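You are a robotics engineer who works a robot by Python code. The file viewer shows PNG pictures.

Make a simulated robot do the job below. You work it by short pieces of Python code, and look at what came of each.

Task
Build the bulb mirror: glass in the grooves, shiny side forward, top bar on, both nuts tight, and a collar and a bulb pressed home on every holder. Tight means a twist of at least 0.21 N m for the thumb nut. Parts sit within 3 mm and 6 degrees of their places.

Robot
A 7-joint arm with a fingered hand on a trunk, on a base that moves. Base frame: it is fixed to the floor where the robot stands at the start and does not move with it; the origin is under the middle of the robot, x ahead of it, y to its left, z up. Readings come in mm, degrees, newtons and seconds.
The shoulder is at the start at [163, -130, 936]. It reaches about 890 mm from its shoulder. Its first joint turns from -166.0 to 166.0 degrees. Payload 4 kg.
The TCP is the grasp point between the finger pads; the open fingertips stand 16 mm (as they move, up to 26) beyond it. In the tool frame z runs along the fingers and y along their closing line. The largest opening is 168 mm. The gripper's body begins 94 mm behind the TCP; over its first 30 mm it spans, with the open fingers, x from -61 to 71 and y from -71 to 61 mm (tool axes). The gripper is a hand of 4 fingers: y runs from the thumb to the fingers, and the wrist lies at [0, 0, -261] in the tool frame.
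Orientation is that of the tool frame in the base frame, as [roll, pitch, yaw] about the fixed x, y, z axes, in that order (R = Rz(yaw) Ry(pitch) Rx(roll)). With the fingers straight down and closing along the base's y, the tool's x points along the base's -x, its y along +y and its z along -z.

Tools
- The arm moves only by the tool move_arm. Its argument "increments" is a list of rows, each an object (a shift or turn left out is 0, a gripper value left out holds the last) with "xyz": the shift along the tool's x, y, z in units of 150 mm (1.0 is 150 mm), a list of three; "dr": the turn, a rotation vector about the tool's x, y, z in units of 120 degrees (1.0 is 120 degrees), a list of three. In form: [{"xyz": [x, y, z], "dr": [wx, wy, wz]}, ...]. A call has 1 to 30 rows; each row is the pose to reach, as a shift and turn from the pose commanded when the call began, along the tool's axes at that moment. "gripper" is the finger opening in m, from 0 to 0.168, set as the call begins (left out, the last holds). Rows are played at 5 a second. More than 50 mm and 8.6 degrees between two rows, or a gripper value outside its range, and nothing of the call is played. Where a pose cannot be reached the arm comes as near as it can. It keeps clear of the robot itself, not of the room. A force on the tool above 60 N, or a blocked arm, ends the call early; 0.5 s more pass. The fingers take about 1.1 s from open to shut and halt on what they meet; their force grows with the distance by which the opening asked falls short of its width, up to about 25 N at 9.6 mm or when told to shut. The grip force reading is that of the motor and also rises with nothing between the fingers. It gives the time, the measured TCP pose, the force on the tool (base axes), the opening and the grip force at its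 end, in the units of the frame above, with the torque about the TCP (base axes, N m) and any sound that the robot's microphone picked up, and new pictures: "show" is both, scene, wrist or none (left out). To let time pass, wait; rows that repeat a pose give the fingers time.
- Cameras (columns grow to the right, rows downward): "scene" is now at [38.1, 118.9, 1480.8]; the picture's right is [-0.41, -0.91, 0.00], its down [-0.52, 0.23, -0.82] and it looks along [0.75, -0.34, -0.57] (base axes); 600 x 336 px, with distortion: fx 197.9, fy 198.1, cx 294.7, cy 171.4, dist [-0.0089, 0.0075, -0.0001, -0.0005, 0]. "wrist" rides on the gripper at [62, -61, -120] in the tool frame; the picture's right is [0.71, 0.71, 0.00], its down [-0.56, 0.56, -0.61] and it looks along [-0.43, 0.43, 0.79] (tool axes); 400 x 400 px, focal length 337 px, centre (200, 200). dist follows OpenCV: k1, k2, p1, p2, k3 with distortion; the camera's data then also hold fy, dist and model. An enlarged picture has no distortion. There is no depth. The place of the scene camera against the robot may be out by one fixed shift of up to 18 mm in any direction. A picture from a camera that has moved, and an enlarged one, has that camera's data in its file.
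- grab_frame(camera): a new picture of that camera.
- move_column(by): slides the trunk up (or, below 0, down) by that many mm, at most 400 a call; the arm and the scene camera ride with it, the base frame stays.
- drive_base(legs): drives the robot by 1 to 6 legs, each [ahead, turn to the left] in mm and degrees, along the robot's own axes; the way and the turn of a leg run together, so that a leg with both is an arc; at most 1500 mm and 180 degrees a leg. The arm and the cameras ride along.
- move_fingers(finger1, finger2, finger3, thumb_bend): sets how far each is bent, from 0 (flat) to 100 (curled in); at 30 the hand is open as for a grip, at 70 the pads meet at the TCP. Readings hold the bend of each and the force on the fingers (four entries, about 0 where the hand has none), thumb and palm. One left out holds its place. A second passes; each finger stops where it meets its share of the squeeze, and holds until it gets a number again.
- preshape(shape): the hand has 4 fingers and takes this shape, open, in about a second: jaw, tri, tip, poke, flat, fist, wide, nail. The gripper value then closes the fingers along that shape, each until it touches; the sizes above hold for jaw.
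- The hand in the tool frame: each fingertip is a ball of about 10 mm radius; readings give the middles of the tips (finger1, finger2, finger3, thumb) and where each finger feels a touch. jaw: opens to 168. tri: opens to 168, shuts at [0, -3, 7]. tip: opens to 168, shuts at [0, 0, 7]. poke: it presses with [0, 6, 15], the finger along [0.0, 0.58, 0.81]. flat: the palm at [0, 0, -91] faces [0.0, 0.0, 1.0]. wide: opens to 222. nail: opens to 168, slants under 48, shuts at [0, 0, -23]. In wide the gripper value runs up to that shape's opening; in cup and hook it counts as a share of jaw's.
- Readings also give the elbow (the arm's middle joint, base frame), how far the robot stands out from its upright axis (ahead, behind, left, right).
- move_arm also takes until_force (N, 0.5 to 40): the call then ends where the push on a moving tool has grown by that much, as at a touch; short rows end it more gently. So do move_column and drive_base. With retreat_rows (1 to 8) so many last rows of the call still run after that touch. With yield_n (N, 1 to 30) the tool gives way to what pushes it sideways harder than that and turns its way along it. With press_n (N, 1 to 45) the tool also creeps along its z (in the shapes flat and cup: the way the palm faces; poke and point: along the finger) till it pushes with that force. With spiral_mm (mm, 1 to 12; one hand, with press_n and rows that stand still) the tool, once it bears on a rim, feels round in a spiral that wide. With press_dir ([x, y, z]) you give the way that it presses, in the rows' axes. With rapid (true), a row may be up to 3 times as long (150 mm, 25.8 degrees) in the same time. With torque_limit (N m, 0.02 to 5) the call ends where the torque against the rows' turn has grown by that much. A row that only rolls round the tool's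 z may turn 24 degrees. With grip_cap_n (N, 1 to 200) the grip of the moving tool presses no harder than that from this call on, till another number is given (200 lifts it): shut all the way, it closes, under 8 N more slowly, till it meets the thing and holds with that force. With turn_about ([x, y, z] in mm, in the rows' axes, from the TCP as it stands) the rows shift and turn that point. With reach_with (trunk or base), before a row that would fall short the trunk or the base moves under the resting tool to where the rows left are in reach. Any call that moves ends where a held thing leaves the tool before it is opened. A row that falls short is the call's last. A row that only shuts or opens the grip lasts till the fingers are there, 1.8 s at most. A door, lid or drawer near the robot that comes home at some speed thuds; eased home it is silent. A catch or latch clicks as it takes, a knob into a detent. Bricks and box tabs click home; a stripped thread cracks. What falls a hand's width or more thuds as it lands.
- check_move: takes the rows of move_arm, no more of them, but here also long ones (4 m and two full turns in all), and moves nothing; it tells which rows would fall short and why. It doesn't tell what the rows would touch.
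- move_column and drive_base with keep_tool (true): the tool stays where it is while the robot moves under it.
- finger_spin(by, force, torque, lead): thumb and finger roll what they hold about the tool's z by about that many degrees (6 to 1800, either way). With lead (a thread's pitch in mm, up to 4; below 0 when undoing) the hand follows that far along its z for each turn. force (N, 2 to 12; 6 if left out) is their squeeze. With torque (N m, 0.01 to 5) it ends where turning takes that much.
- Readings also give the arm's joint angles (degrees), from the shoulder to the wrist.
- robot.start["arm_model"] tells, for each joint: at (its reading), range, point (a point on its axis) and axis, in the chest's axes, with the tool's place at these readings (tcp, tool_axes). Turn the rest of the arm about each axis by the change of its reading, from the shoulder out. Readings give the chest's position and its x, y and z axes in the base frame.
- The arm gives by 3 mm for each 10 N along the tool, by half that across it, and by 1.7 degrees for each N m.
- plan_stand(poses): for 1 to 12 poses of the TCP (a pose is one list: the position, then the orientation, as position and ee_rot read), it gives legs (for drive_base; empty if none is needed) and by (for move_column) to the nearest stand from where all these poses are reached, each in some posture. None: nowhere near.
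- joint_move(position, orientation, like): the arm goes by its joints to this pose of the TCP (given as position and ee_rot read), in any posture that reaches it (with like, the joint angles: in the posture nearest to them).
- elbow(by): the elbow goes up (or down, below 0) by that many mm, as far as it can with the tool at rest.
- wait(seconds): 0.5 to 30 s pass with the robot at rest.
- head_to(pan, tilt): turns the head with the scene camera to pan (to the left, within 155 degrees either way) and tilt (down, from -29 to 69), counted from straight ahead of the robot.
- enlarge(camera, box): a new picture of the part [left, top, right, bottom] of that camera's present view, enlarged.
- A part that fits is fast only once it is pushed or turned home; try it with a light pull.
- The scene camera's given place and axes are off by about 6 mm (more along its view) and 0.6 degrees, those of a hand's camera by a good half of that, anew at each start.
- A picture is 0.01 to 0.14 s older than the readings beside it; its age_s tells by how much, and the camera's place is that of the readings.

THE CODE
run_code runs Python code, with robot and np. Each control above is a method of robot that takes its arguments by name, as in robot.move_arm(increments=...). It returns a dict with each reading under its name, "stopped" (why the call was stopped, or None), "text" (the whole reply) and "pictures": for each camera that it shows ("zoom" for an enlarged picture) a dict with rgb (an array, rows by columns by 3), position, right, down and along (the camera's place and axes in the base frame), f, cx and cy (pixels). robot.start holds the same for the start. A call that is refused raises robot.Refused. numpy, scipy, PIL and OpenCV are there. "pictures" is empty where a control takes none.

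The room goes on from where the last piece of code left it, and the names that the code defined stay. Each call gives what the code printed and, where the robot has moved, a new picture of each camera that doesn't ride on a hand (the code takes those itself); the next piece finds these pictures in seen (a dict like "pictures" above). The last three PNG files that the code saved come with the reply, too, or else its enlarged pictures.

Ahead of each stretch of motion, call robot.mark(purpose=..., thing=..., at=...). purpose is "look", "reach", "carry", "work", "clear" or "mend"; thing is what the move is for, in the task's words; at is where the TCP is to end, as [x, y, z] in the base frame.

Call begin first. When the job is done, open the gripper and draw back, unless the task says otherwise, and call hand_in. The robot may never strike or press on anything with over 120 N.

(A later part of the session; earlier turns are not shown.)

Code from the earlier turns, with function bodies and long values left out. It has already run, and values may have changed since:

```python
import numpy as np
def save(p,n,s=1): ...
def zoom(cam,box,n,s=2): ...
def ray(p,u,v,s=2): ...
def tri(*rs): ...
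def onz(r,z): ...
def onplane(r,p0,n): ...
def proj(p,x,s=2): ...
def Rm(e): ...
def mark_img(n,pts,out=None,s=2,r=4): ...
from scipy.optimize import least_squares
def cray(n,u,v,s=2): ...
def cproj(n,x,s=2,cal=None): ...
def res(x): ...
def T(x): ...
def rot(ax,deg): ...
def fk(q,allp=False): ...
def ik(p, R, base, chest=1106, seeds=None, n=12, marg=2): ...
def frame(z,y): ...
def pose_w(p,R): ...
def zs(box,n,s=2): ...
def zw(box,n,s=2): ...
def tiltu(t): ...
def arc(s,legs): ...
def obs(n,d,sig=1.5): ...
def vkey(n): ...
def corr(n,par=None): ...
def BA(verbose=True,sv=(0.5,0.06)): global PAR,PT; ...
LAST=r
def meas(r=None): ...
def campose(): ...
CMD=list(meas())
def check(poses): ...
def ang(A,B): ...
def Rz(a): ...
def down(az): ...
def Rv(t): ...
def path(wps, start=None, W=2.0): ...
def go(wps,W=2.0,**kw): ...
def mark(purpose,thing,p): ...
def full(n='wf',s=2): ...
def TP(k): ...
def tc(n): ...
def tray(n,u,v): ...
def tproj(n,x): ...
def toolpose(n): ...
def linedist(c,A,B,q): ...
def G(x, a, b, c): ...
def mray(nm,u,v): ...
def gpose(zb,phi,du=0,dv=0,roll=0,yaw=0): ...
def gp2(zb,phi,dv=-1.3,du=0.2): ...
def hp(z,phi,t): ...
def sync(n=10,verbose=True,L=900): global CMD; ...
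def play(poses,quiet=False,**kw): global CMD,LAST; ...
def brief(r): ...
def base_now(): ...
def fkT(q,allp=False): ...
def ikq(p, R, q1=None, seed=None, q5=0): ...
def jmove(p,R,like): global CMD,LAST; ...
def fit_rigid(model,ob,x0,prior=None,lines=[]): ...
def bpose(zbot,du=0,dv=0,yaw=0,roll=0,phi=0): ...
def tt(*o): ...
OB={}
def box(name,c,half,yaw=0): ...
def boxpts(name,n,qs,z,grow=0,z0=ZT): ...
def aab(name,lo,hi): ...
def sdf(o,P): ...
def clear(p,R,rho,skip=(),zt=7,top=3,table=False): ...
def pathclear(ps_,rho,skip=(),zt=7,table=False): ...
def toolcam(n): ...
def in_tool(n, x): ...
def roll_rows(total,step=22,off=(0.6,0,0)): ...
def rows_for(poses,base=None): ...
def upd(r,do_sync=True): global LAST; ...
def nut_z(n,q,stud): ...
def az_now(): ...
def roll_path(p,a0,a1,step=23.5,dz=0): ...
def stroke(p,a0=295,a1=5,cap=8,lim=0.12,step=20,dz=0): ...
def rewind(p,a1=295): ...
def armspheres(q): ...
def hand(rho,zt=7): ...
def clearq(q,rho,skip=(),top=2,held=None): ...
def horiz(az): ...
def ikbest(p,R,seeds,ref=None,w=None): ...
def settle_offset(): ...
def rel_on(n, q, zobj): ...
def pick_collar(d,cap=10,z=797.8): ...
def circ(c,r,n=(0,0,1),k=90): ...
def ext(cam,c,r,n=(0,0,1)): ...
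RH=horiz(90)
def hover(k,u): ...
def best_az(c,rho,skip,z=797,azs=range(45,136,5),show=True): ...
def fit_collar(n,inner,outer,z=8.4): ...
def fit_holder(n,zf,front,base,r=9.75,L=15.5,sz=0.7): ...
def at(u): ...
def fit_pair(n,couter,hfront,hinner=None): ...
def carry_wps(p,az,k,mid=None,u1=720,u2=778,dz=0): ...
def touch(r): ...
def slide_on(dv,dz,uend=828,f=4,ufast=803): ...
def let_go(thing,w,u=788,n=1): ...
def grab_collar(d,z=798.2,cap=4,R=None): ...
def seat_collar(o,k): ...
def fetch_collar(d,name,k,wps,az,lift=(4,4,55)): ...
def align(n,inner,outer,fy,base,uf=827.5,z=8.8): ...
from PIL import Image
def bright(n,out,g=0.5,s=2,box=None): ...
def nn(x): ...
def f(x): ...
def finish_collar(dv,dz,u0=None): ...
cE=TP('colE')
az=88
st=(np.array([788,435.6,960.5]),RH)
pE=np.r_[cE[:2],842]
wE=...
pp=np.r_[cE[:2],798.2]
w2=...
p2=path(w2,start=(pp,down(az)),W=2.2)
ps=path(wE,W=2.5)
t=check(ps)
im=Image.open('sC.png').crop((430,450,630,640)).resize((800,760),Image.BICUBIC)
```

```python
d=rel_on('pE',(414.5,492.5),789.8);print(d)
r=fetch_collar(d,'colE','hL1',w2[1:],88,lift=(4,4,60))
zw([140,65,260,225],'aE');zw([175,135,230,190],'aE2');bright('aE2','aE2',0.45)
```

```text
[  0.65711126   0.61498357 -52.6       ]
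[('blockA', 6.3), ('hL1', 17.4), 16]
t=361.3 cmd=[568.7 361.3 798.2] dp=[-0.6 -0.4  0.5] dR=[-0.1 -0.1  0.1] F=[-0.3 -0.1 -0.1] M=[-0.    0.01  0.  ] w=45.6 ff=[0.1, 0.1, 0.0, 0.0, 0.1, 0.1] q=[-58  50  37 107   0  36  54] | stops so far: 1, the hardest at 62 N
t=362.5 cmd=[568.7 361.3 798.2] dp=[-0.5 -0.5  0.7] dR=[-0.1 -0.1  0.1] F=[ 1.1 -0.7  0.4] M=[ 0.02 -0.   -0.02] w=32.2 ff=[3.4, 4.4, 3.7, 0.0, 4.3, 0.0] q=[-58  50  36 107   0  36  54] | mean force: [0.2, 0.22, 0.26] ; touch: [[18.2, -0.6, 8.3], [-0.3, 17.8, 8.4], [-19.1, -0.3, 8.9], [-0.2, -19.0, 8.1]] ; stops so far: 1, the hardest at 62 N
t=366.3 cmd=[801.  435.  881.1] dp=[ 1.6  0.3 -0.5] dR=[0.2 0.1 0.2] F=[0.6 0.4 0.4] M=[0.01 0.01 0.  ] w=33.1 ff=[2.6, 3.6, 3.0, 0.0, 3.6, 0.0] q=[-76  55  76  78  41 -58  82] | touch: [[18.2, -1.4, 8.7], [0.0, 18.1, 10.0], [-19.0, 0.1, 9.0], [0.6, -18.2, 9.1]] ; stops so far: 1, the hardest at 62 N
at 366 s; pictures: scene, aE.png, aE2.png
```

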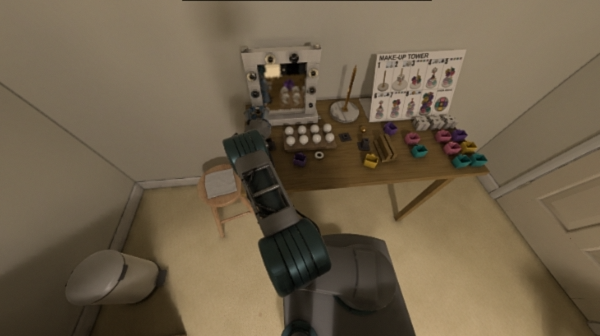

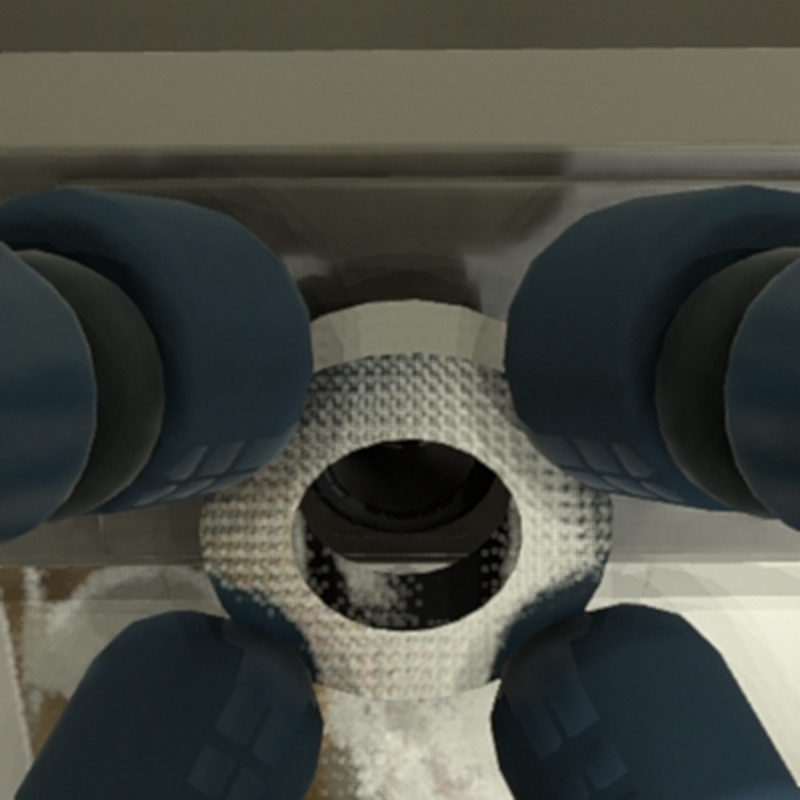

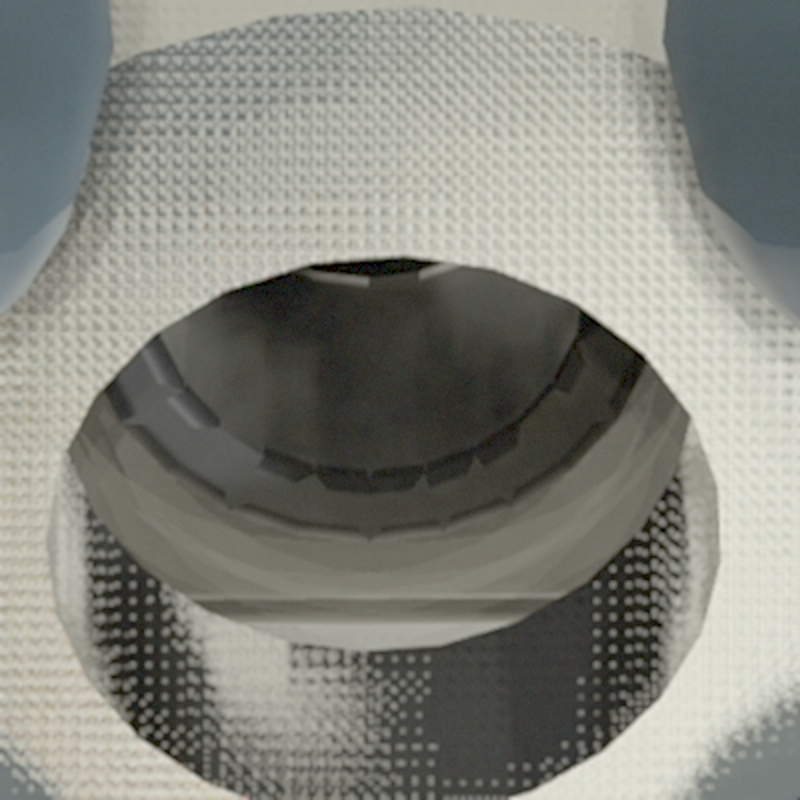

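```python
def rim_centre(n,q,zf,r=9.9):
    x=ray(toolcam(n),*q);x=x[0]+x[1]*(zf-x[0][2])/x[1][2];return x+r*np.array([1,-1,0])/2**.5
c=fit_collar('aE',[293,521,439,631],[200,612,354,698],z=9.3)
for zf in (25,25.8,26.5): print(zf,CMD[1]@(rim_centre('aE2',(371,538),zf)-c))
# check of the method on the two earlier rim pictures
print('hL2 (needed -0.3,+1.9)',CMD[1]@(rim_centre('bC2',(445,497),20.3)-fit_collar('bC',[290,521,435,629],[201,613,349,697],z=9.3)))
o=CMD[1]@(rim_centre('aE2',(371,538),25.8)-c)
if np.abs(o[1:]).max()<2: r=finish_collar(o[1],o[2],804)
zw([140,65,260,225],'bE')
```

```text
collar [ 0.45 -0.05  9.38] [-0.2 -0.8  0.9 -0.8  0.4  0.6 -0.7  0.7  0.2]
25 [15.6183847  -0.03045603 -0.2648392 ]
25.8 [16.4183847  -0.55971997 -0.26123022]
26.5 [17.1183847  -1.02282591 -0.25807236]
collar [ 0.86 -0.51  8.95] [ 2.  -0.5  1.3 -1.3 -1.8  0.3  0.1 -0.4 -0.7]
hL2 (needed -0.3,+1.9) [11.35463163 -1.87736928  2.31259257]
t=368.3 cmd=[822.1 434.4 880.8] dp=[0.4 0.1 0.2] dR=[0.2 0.1 0.2] F=[-2.5  0.7 -0.3] M=[ 0.   -0.01  0.01] w=33.9 ff=[3.3, 4.2, 2.7, 0.1, 3.6, 0.0] q=[-72  51  77  75  38 -56  78] | touch: [[17.6, -0.8, 9.1], [-0.4, 18.5, 9.1], [-18.8, -0.3, 8.9], [-0.2, -18.7, 8.7]] ; stops so far: 1, the hardest at 62 N ; stopped in row 7: the force on the tool changed by as much as was asked; the commanded pose now lies on the row's line, as far along as the tool got
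t=368.9 cmd=[824.6 434.4 880.8] dp=[-1.8 -0.3  0.2] dR=[0.2 0.1 0.3] F=[-4.  -0.1  0.7] M=[-0.02 -0.03 -0.02] w=33.9 ff=[4.2, 5.1, 3.5, 0.0, 4.0, 0.1] q=[-72  51  77  75  38 -56  78] | touch: [[17.5, -0.5, 9.3], [0.7, 17.2, 8.8], [-18.9, -0.8, 9.4], [0.3, -18.8, 9.2]] ; stops so far: 1, the hardest at 62 N
at 369 s; pictures: scene, bE.png
```

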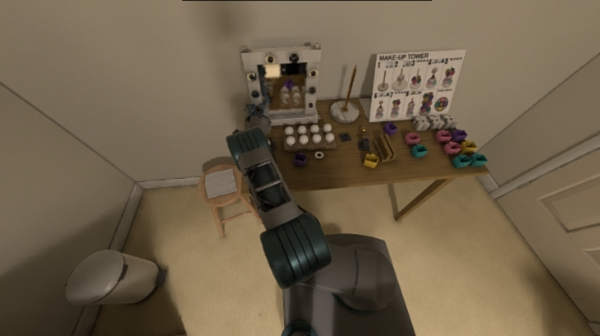

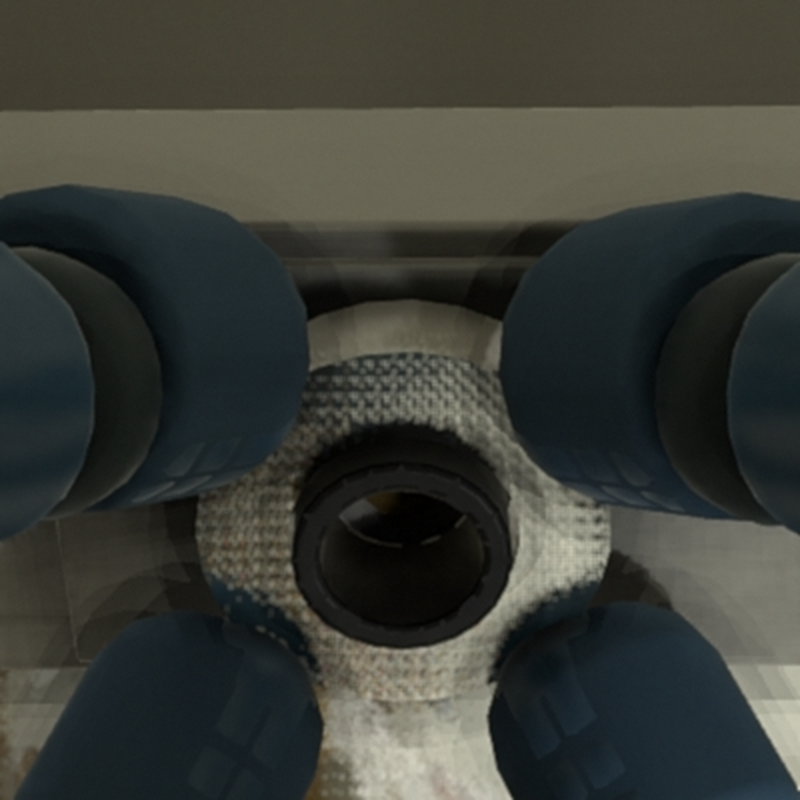

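```python
BASE,CH=base_now();print(BASE,CH)
OB['cL1']=('cyl',np.array([836.5,435,880.5]),19,5,0)
b=OB['bulbB4'][1].copy()
st=(np.array([800,434.4,881.]),RH)
pb=np.r_[b[:2],878]
wb=[(np.array([780,428,897.]),Rv(84)@down(90),25),(np.array([738,360,925.]),Rv(35)@down(90),46),(pb+[0,3,30],Rv(2)@down(90),46),(pb,down(90),30)]
ps=path(wb,start=st,W=2.2);print(len(ps),check([st]+ps)[:300])
for p,R in ps: print(p.round(),clear(p,R,35.5,skip=('bulbB4',),top=2))
for z in (860,845,831.6): print(clear(np.r_[b[:2],z],down(90),35.5,skip=('bulbB4',)))
```

```text
(np.float64(37.555599108777876), np.float64(174.04777210748995), np.float64(-0.8843007803145688)) 1079.1
15 every row is in reach
fingertips at the last pose, as now bent (base frame): [[811.0, 32.0, 873.0], [799.0, -1.0, 871.0], [765.0, 11.0, 872.0], [778.0, 45.0, 872.0]]
[796. 433. 884.] [('blockA', 12.2), ('cL1', 22.8)]
[786. 428. 892.] [('blockA', 23.4), ('hL1', 29.7)]
[776. 420. 900.] [('blockA', 33.0), ('cL2', 39.0)]
[768. 409. 905.] [('hL2', 41.2), ('cL2', 41.4)]
[762. 398. 909.] [('hL2', 44.5), ('cL2', 45.1)]
[755. 388. 914.] [('hL2', 48.6), ('cL2', 50.2)]
[748. 377. 918.] [('hL2', 53.8), ('cL2', 55.2)]
[742. 366. 922.] [('hL2', 60.4), ('cL2', 60.8)]
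[738. 353. 922.] [('hL2', 65.0), ('cL2', 65.6)]
[735. 340. 919.] [('bulbF4', 62.2), ('cL2', 64.2)]
[734. 326. 915.] [('bulbF4', 58.2), ('cL2', 64.2)]
[732. 312. 910.] [('bulbF4', 55.6), ('bulbB3', 63.9)]
[731. 303. 898.] [('bulbF4', 47.6), ('bulbB3', 51.2)]
[731. 299. 885.] [('bulbF4', 38.7), ('bulbB3', 39.7)]
[731. 298. 878.] [('bulbF4', 34.1), ('bulbB3', 34.3)]
[('bulbF4', 22.3), ('bulbB3', 22.5), ('bulbF3', 26.1)]
[('bulbF4', 15.8), ('bulbB3', 16.0), ('bulbF3', 17.3)]
[('bulbF3', 10.4), ('bulbF4', 11.4), ('bulbB3', 11.6)]
at 369 s; pictures: scene
```

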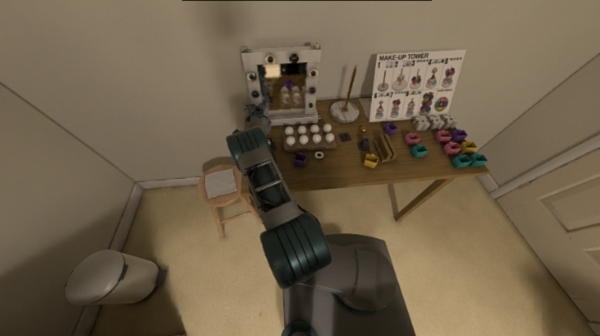

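```python
r=let_go('collar',0.052,u=800,n=2)
zw([140,65,260,225],'dE')
mark('reach','bulb',np.r_[b[:2],831.6])
ps=path(wb,W=2.2);t=check(ps);print(t[:25])
if t.startswith('every'): r=play(ps)
zw([130,50,270,190],'pb');full('fb')
```

```text
t=370.5 cmd=[800.  434.4 880.8] dp=[-0.5  0.1  0.5] dR=[0.2 0.1 0.2] F=[-1.  -0.3  0.8] M=[0.01 0.   0.04] w=52.6 ff=[0.0, 0.0, 0.1, 0.0, 0.1, 0.0] q=[-77  55  76  79  41 -58  82] | stops so far: 1, the hardest at 62 N
every row is in reach
fin
t=373.9 cmd=[730.5 297.9 878. ] dp=[-1.8 -0.6 -0.2] dR=[ 0.  -0.1  0.2] F=[-0.4 -0.3  0.8] M=[-0.01 -0.04  0.01] w=52.6 ff=[0.1, 0.0, 0.1, 0.0, 0.0, 0.0] q=[-32  27  47  69   0  64  49] | stops so far: 1, the hardest at 62 N
at 374 s; pictures: scene, dE.png, pb.png, fb.png
```

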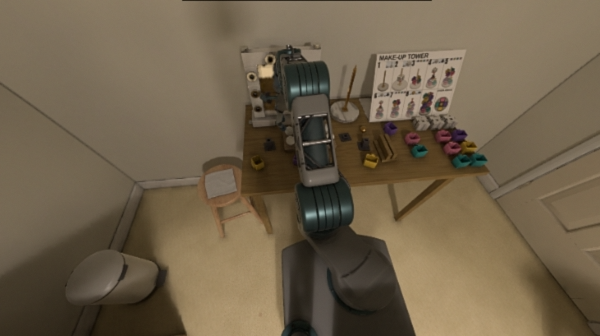

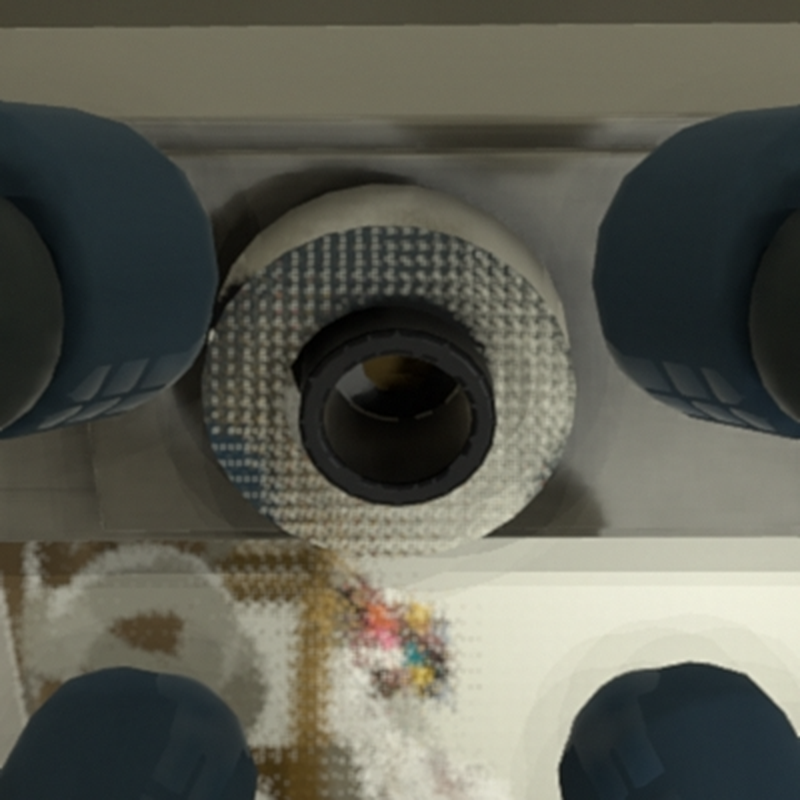

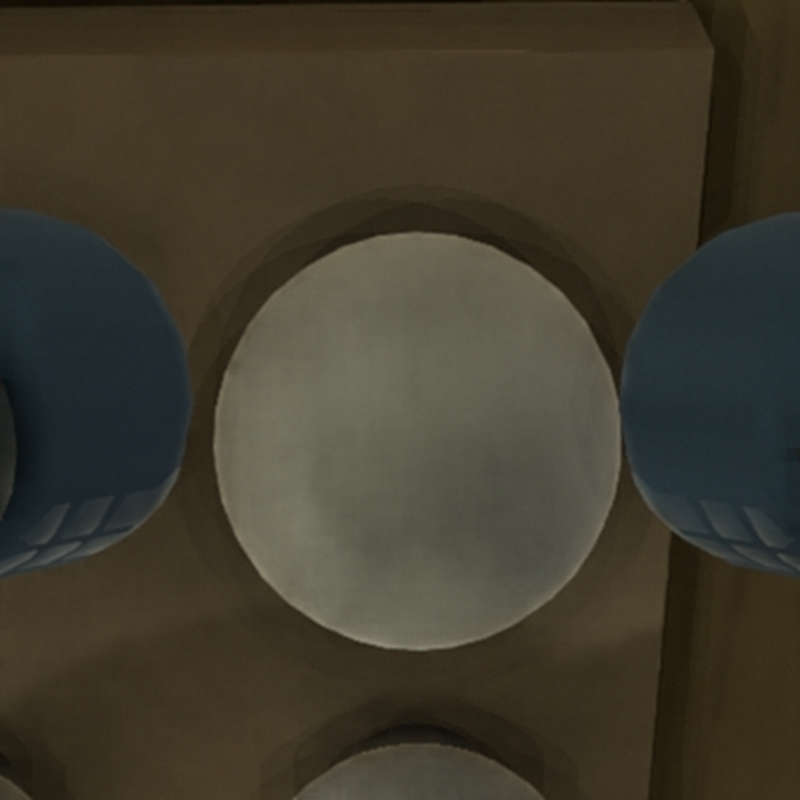

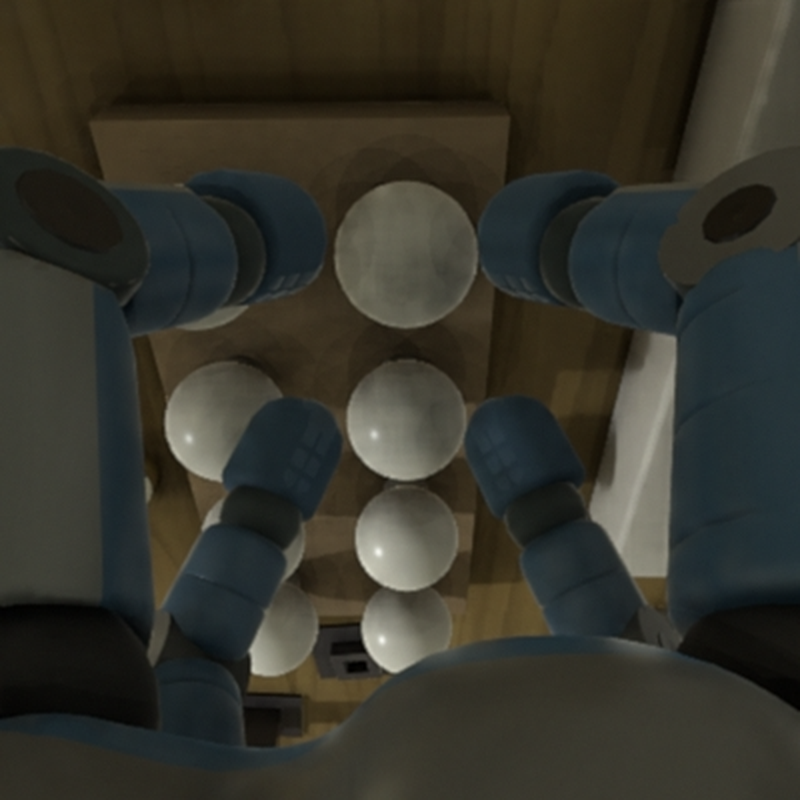

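```python
def sph_ext(cam,c,R=20):
    v=np.array(c,float)-cam['position'];D=np.linalg.norm(v);n=v/D
    return ext(cam,c-n*R*R/D,R*np.sqrt(1-R*R/D/D),n)
def fit_sph(n,e,z,sz=1.0,R=20):
    cam=toolcam(n)
    def f(x):
        r=np.r_[sph_ext(cam,x,R)-e,(x[2]-z)/sz];return r[~np.isnan(r)]
    s=least_squares(f,[0,0,z]);print('sphere',s.x.round(2),s.fun.round(1));return s.x
x=fit_sph('pb',[214,621,232,651],53.4,sz=50)
x=fit_sph('pb',[214,621,232,651],53.4,sz=0.3)
print(CMD[1]@(x-[0.5,0.3,0]))
pp=np.r_[b[:2],831.6]
w2=[(pp+[0,0,62],down(90),25),(np.array([722,365,925.]),Rv(38)@down(90),46),(np.array([750,430,900.]),Rv(80)@down(90),40),(hover('hL1',772)+[0,0,1],RH,25),(hover('hL1',776),RH,12)]
p2=path(w2,start=(pp,down(90)),W=2.2)
print(len(p2),check([(pp,down(90))]+p2)[:500])
def heldclear(p,R,skip=()):
    S_=np.array([[0,0,7,20],[0,0,28,10],[0,0,40,8.]]);P=p+S_[:,:3]@R.T
    return sorted({k:float((sdf(o,P)-S_[:,3]).min().round(1)) for k,o in OB.items() if k not in skip}.items(),key=lambda a:a[1])[:2]
for p,R in p2: print(p.round(),clear(p,R,29,skip=('bulbB4',),top=2),heldclear(p,R,('bulbB4',)))
```

```text
sphere [ 1.61  0.55 54.12] [-0.7  0.7  0.7 -0.7  0. ]
sphere [ 1.76  0.39 53.64] [-1.2  1.2  0.2 -0.   0.8]
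[  0.95050225   0.82723872 -53.64199971]
16 every row is in reach
fingertips at the last pose, as now bent (base frame): [[895.0, 155.0, 906.0], [877.0, 108.0, 907.0], [876.0, 109.0, 856.0], [895.0, 155.0, 856.0]]
[731. 298. 838.] [('bulbF4', 13.6), ('bulbB3', 13.9)] [('tray', -10.4), ('bulbF4', 20.3)]
[731. 298. 854.] [('bulbF4', 20.8), ('bulbB3', 21.1)] [('tray', 6.4), ('bulbF4', 24.2)]
[730. 299. 878.] [('bulbF4', 34.5), ('bulbB3', 36.0)] [('tray', 29.8), ('bulbF4', 33.7)]
[730. 306. 894.] [('bulbF4', 44.6), ('bulbB3', 51.5)] [('bulbF4', 41.3), ('tray', 46.4)]
[728. 318. 903.] [('bulbF4', 48.9), ('bulbB3', 64.3)] [('bulbF4', 51.2), ('tray', 56.0)]
[726. 333. 910.] [('bulbF4', 53.9), ('blockA', 70.8)] [('bulbF4', 63.2), ('tray', 64.5)]
[724. 347. 917.] [('bulbF4', 59.7), ('blockA', 70.7)] [('blockA', 74.3), ('bulbF4', 74.6)]
[724. 362. 921.] [('bulbF4', 65.9), ('blockA', 71.8)] [('blockA', 77.2), ('bulbF4', 85.3)]
[727. 375. 921.] [('bulbF4', 67.4), ('blockA', 70.1)] [('blockA', 78.4), ('cL1', 79.8)]
[732. 388. 916.] [('bulbF4', 60.8), ('blockA', 64.7)] [('cL1', 66.2), ('hL1', 66.5)]
[737. 400. 911.] [('bulbF4', 56.9), ('blockA', 58.5)] [('hL1', 53.0), ('cL1', 53.9)]
[743. 413. 907.] [('blockA', 44.6), ('bulbF4', 57.7)] [('hL1', 41.4), ('cL1', 43.8)]
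[750. 424. 900.] [('blockA', 28.8), ('yellow1', 61.4)] [('hL1', 30.6), ('cL1', 34.5)]
[762. 432. 891.] [('blockA', 16.8), ('yellow1', 41.5)] [('hL1', 17.5), ('cL1', 21.7)]
[773. 435. 883.] [('blockA', 8.3), ('yellow1', 24.5)] [('hL1', 6.8), ('cL1', 11.0)]
[776. 435. 881.] [('blockA', 6.9), ('yellow1', 19.1)] [('hL1', 3.3), ('cL1', 7.5)]
at 374 s; pictures: scene
```

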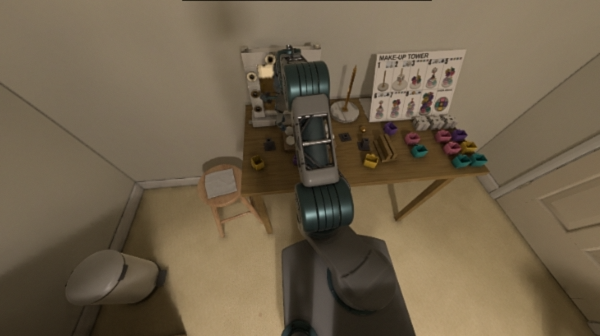

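```python
def grab_bulb(x,cap=10,zc=8.0):
    d=CMD[1]@(x-[0.4,0.3,zc]);p=CMD[0]+d;R=CMD[1]
    r=go([(p+[0,0,28],R,20),(p,R,14)],W=1.5)
    if np.linalg.norm(r['wrist_force'])>6: print('force!');return r
    r=play([(p,R)]*2,gripper=0.0,grip_cap_n=cap);return r
r=grab_bulb(np.array([1.7,0.45,53.8]))
zw([130,90,270,230],'gb')
```

```text
t=375.3 cmd=[731.5 298.7 832.2] dp=[ 0.1  0.4 -1.1] dR=[ 0.  -0.1  0.2] F=[-0.1 -0.1  0.5] M=[-0.05  0.01 -0.03] w=52.6 ff=[0.1, 0.1, 0.0, 0.0, 0.0, 0.0] q=[-32  26  52  69   0  58  50] | stops so far: 1, the hardest at 62 N
t=376.6 cmd=[731.5 298.7 832.2] dp=[ 0.1  0.3 -0.9] dR=[ 0.  -0.1  0.2] F=[ 0.8 -0.  -0.5] M=[-0.02  0.02  0.01] w=35.9 ff=[5.9, 7.5, 6.2, 0.1, 7.4, 0.0] q=[-32  26  52  69   0  58  50] | mean force: [-0.12, 0.01, 0.27] ; touch: [[18.8, 0.2, 7.2], [0.2, 20.6, 7.0], [-21.1, -0.2, 6.4], [0.2, -19.9, 6.9]] ; stops so far: 1, the hardest at 62 N
at 377 s; pictures: scene, gb.png
```

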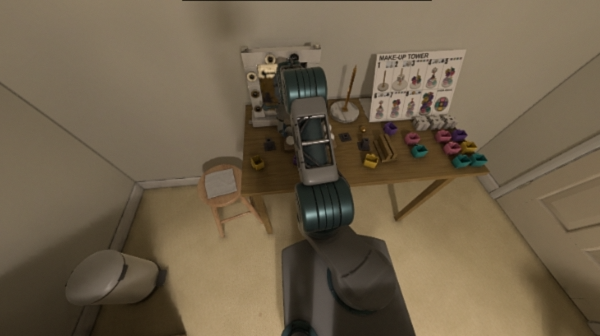

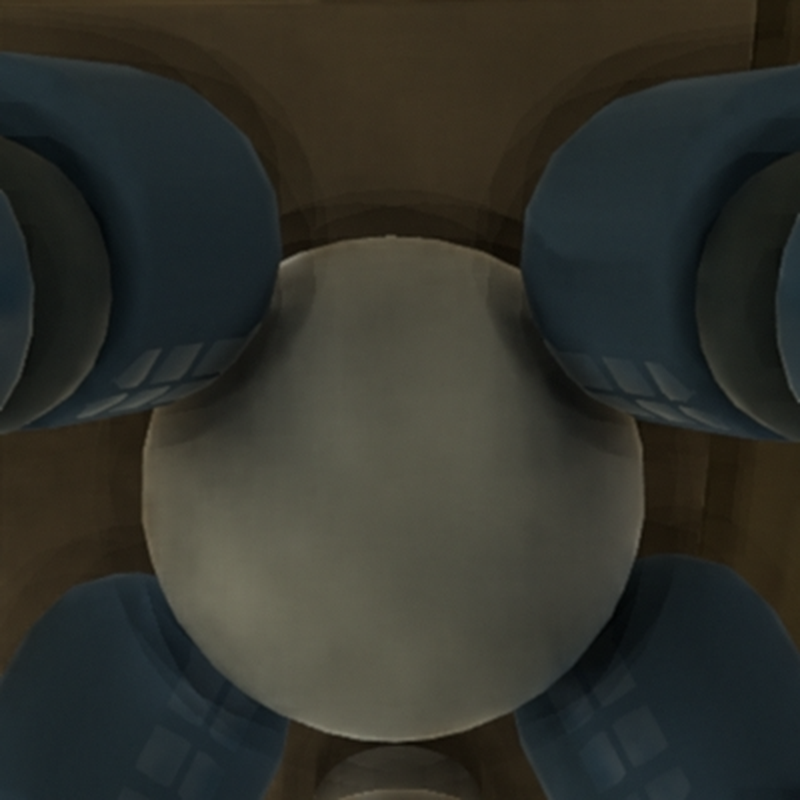

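```python
x0=fit_sph('gb',[142,645,236,742],7.5,sz=5)
pp=CMD[0].copy()
w2=[(pp+[0,0,62],down(90),22),(np.array([722,365,925.]),Rv(38)@down(90),46),(np.array([745,430,902.]),Rv(80)@down(90),40),(hover('hL1',766)+[0,0,2],RH,25),(hover('hL1',771),RH,12)]
p2=path(w2,W=2.2);t=check(p2);print(t[:25],pathclear(p2,29,skip=('bulbB4',)))
mark('carry','bulb',hover('hL1',795))
if t.startswith('every'): r=play(p2);OB.pop('bulbB4')
zw([130,60,270,230],'ab');zs([235,80,295,140],'sb')
```

```text
sphere [-0.9  -0.27  7.96] [-0.4  0.4  0.4 -0.4  0.1]
every row is in reach
fin [('blockA', 5.1), ('yellow1', 19.3), 16]
t=377.9 cmd=[731.9 298.4 872.2] dp=[ 0.6 -1.  -1.2] dR=[-0.   0.2  0.1] F=[0.6 0.1 0.2] M=[-0.01 -0.01 -0.03] w=21.3 ff=[0.1, 0.1, 0.0, 0.0, 0.1, 0.0] q=[-31  26  48  69   0  63  50] | stops so far: 1, the hardest at 62 N ; stopped in row 5: the held thing left the tool; the commanded pose is now the measured one
at 378 s; pictures: scene, ab.png, sb.png
```

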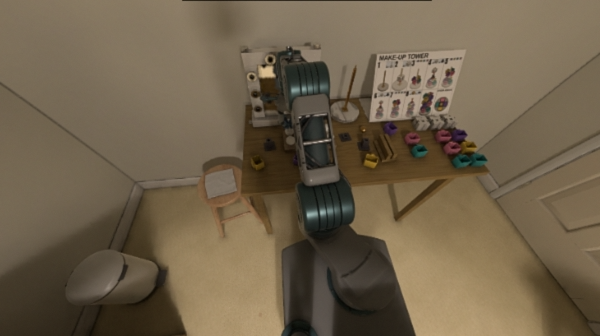

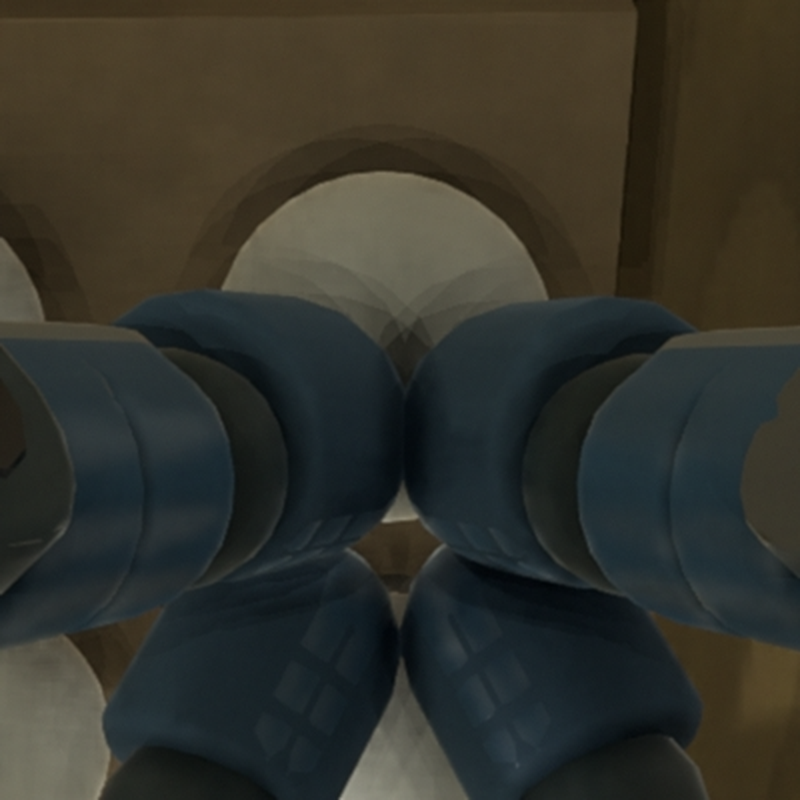

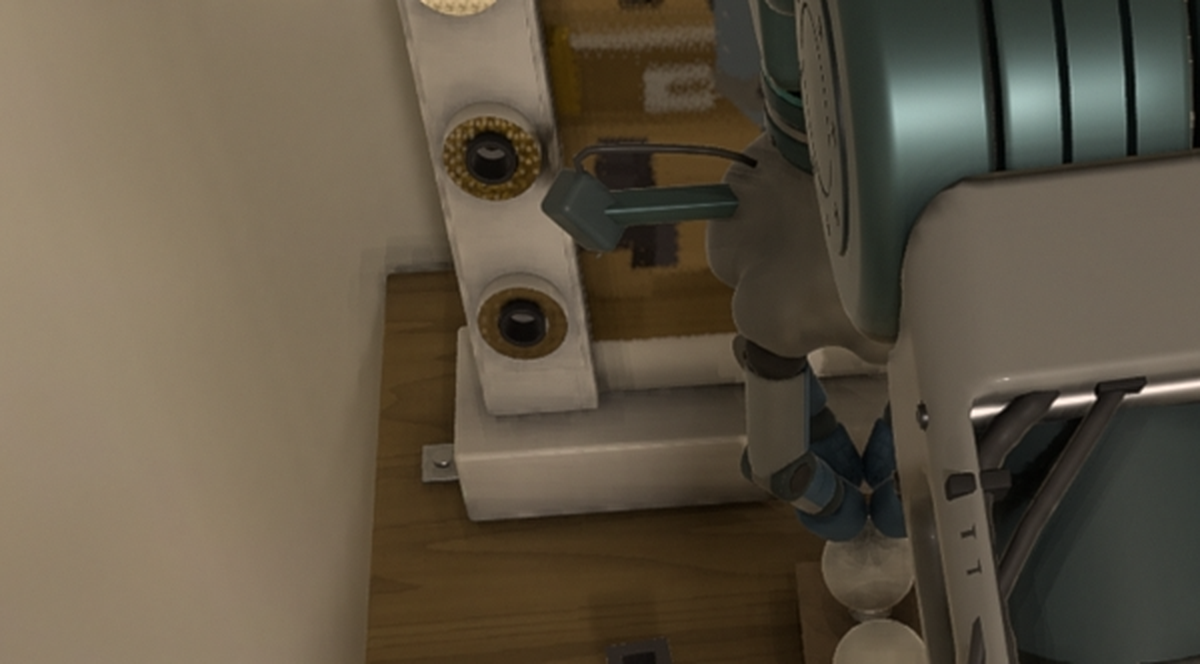

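```python
OB['bulbB4']=('sph',b.copy(),20)
print(LAST['text'])
full('fb2');zw([150,70,250,150],'ab2');zs([275,115,305,150],'sb2')
```

```text
clock: 377.9
position: [790.3, 20.6, 871.0]
ee_rot: [179.7, -0.2, 24.6]
wrist_force: [0.6, -0.1, 0.2]
wrist_torque: [-0.01, -0.01, -0.03]
width: 21.3
gripper_force: 0.1
shape: jaw
bend: [66.0, 67.0, 65.0, 65.0]
finger forces: [0.1, 0.1, 0.0, 0.0, 0.1, 0.0]
fingertips: [[17.7, -0.8, 5.8], [-0.3, 16.8, 6.8], [-20.0, -0.2, 5.9], [-0.2, -20.5, 6.8]]
joint angles: [-31.3, 25.6, 47.9, 68.6, 0.1, 63.1, 49.6]
elbow: [525.4, 93.8, 1227.6]
joints allow a turn about the tool's z of: [120.0, -230.0]
trunk travel left (down, up): [-564.0, 26.0]
robot x, y, heading: [96.2, 148.0, -21.7]
stands out: [751.0, 260.0, 267.0, 267.0]
chest position: [97.1, 149.3, 1079.1]
chest axes: [[0.9303, -0.3668, -0.0003], [0.3668, 0.9303, 0.0], [0.0003, -0.0001, 1.0]]
head pan, tilt: [-5.1, 56.1]
stops so far: 1, the hardest at 62 N
stopped in row 5: the held thing left the tool; the commanded pose is now the measured one
at 378 s; pictures: fb2.png, ab2.png, sb2.png
```

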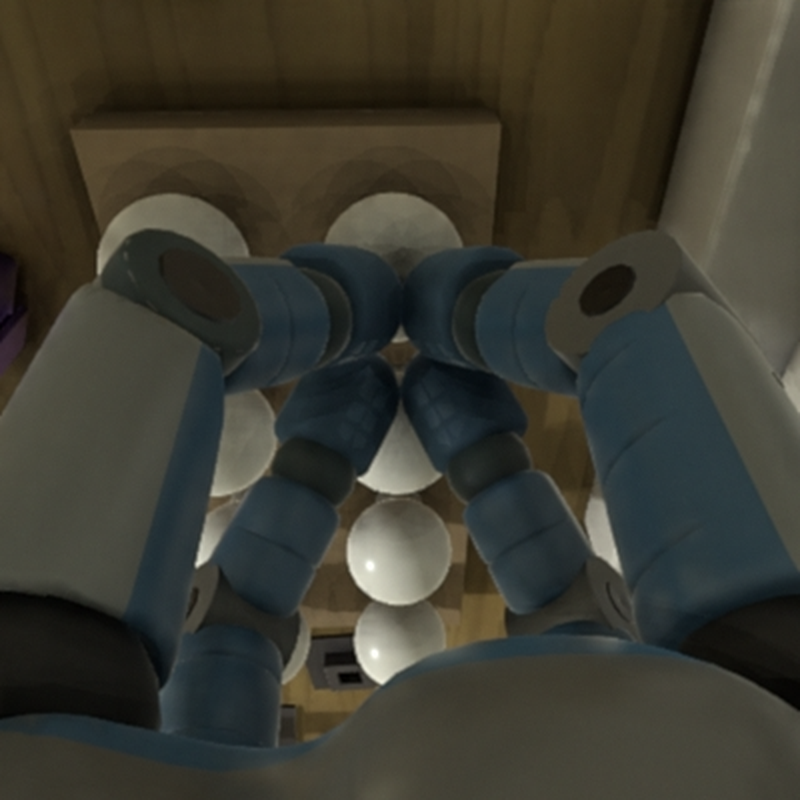

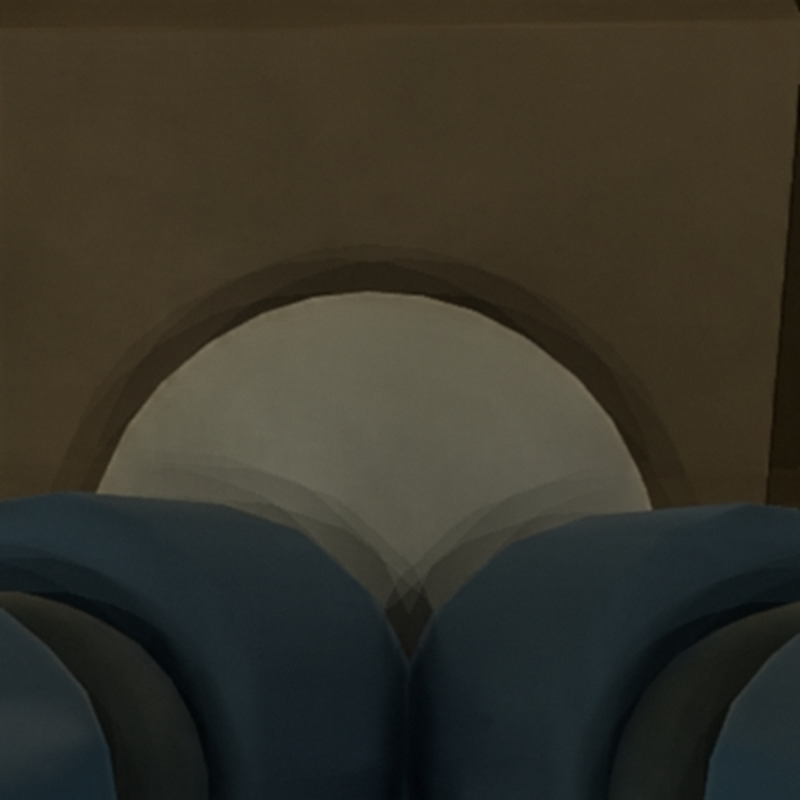

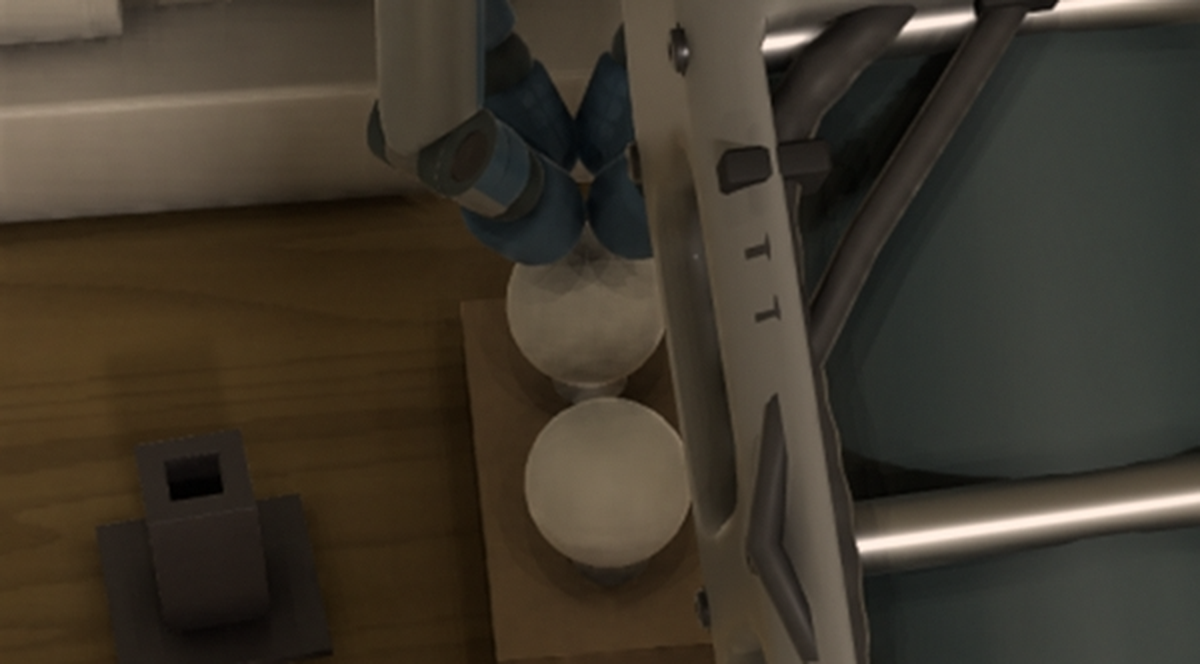

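```python
cam=toolcam('ab2');cam1=toolcam('ab')
def f(x):
    v=x-cam['position'];D=np.linalg.norm(v);res=[]
    for q in [(372,291),(97,492),(652,508),(200,356),(545,362)]:
        o,dd=ray(cam,*q);res.append(np.linalg.norm(np.cross(v,dd))-20)
    o,dd=ray(cam1,400,521);res.append(np.linalg.norm(np.cross(x-cam1['position'],dd))-20)
    return np.r_[np.array(res)*10,(x[2]-47)/1]
s=least_squares(f,[0,0,47]);print(s.x.round(2),s.fun.round(1));xb=s.x
print(CMD[0]+CMD[1]@xb, meas()[0]+CMD[1]@xb)
for n,qs,zt in (('fb',[(91,121),(508,117)],877.8-800),('fb2',[(72,130),(500,124)],871.5-800)):
    P=[onz(ray(toolcam(n),*q),zt) for q in qs];print(n,[(down(90)@(p-(np.array([1.7,.45,0]) if n=='fb' else xb*[1,1,0])))[:2].round(1) for p in P])
```

```text
[-2.07 -0.98 48.95] [ 3.1  0.2  1.4 -1.9 -3.6 -1.   2. ]
[730.24066192 297.5510888  823.22116058] [730.81267745 296.55381312 822.03181595]
fb [array([-88.6,  29.9]), array([28.6, 30.8])]
fb2 [array([-88.,  31.]), array([29.2, 32.4])]
at 378 s; pictures: none, as the robot has not moved
```

```python
p=np.array([730.1,297.9,829.4]);R=down(90)
mark('mend','bulb',p)
r=play([(np.r_[p[:2],871],R),(np.r_[p[:2],866],R),(np.r_[p[:2],853],R),(np.r_[p[:2],840],R),(np.r_[p[:2],832],R),(p,R)],gripper=0.052)
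r=play([(p,R)]*2,gripper=0.0,grip_cap_n=10);print(r['fingertips'])
zw([130,90,270,230],'gb')
mark('carry','bulb',hover('hL1',795))
r=play([(p+[0,0,h],R) for h in (2,5,8)],until_force=6);print(r['fingertips'])
zw([130,90,270,230],'gb2')
```

```text
t=380.0 cmd=[730.1 297.9 829.4] dp=[ 0.3 -0.  -0.1] dR=[0.1 0.1 0.2] F=[-0.2 -0.6  0.4] M=[-0.01 -0.01 -0.01] w=53.2 ff=[0.0, 0.1, 0.1, 0.1, 0.0, 0.0] q=[-31  26  52  70   0  58  50] | stops so far: 1, the hardest at 62 N
t=381.6 cmd=[730.1 297.9 829.4] dp=[ 0.3 -0.   0.1] dR=[-0.  -0.   0.2] F=[-0.2 -0.4 -0.5] M=[ 0.01  0.03 -0.03] w=37.1 ff=[8.8, 9.2, 8.6, 0.0, 9.0, 0.0] q=[-31  26  52  70   0  58  50] | mean force: [0.09, 0.03, 0.12] ; touch: [[19.6, -0.1, 6.0], [-0.2, 19.7, 6.1], [-19.7, 1.3, 4.8], [0.8, -19.9, 5.4]] ; stops so far: 1, the hardest at 62 N
[[25.7, -0.7, 6.2], [-0.4, 27.1, 6.2], [-26.5, 0.1, 6.4], [-0.1, -25.8, 6.1]]
t=382.6 cmd=[730.1 297.9 837.4] dp=[1.2 0.9 0.5] dR=[-0.  -0.   0.2] F=[ 0.4  0.  -0.4] M=[-0.04  0.03 -0.02] w=36.9 ff=[8.8, 9.1, 8.6, 0.0, 9.0, 0.1] q=[-31  25  51  70   0  59  50] | touch: [[20.4, 0.6, 6.1], [-0.1, 19.5, 5.4], [-20.3, -0.3, 4.7], [-0.2, -19.7, 6.1]] ; stops so far: 1, the hardest at 62 N
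[[25.7, -0.7, 6.2], [-0.4, 27.1, 6.2], [-26.5, 0.1, 6.4], [-0.1, -25.8, 6.1]]
at 383 s; pictures: scene, gb.png, gb2.png
```

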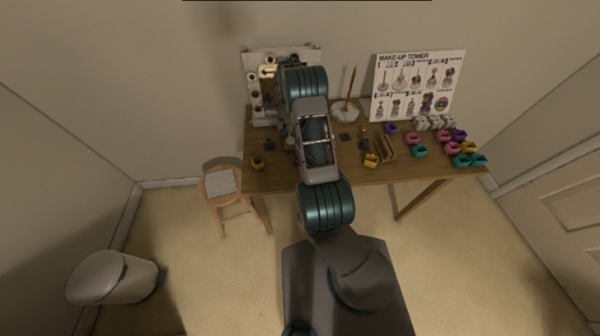

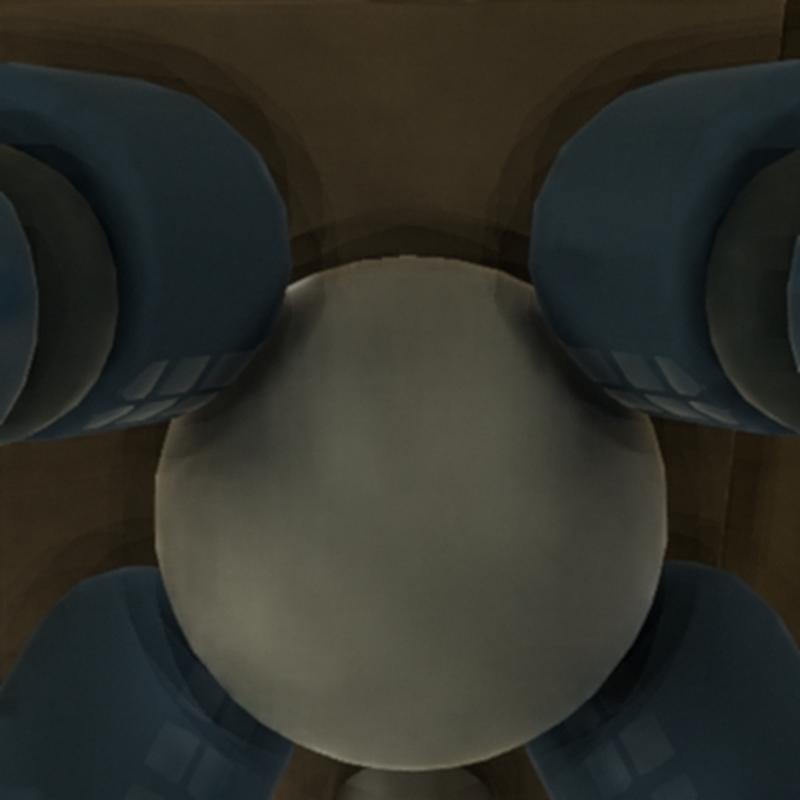

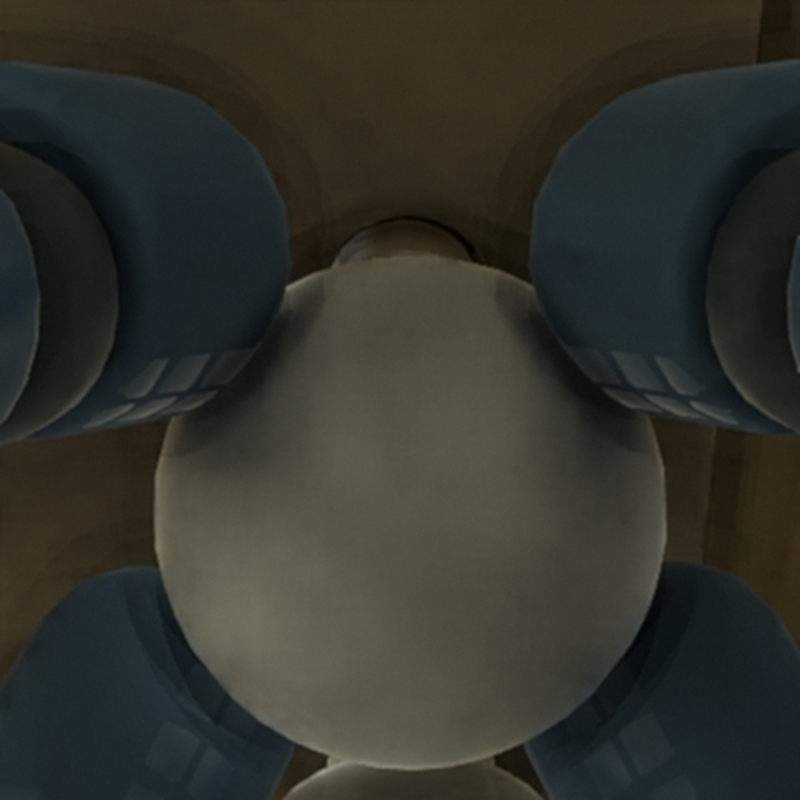

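```python
x0=fit_sph('gb2',[154,667,256,770],5,sz=5)
pp=CMD[0].copy()
w2=[(pp+[0,0,14],down(90),7),(pp+[0,0,56],down(90),22),(np.array([722,365,925.]),Rv(38)@down(90),46),(np.array([747,430,902.]),Rv(80)@down(90),40),(hover('hL1',769)+[0,0,2],RH,25),(hover('hL1',774),RH,12)]
p2=path(w2,W=2.0);t=check(p2);print(t[:25],pathclear(p2,29,skip=('bulbB4',)))
if t.startswith('every'): r=play(p2)
zw([130,60,270,230],'ab');zs([235,80,295,140],'sb')
```

```text
sphere [0.07 0.61 4.55] [-0.   0.   0.  -0.  -0.1]
every row is in reach
fin [('blockA', 6.1), ('yellow1', 19.1), 17]
t=386.7 cmd=[774.  435.  881.1] dp=[-0.1  1.4  1.9] dR=[ 0.   0.4 -0.1] F=[-0.3 -0.2 -0.4] M=[-0.04 -0.03 -0.02] w=36.8 ff=[8.6, 9.1, 8.6, 0.0, 8.7, 0.1] q=[-80  56  75  84  49 -59  90] | touch: [[20.1, -0.3, 6.2], [0.9, 20.8, 6.6], [-20.1, 0.1, 5.0], [-0.8, -18.8, 5.9]] ; stops so far: 1, the hardest at 62 N
at 387 s; pictures: scene, ab.png, sb.png
```

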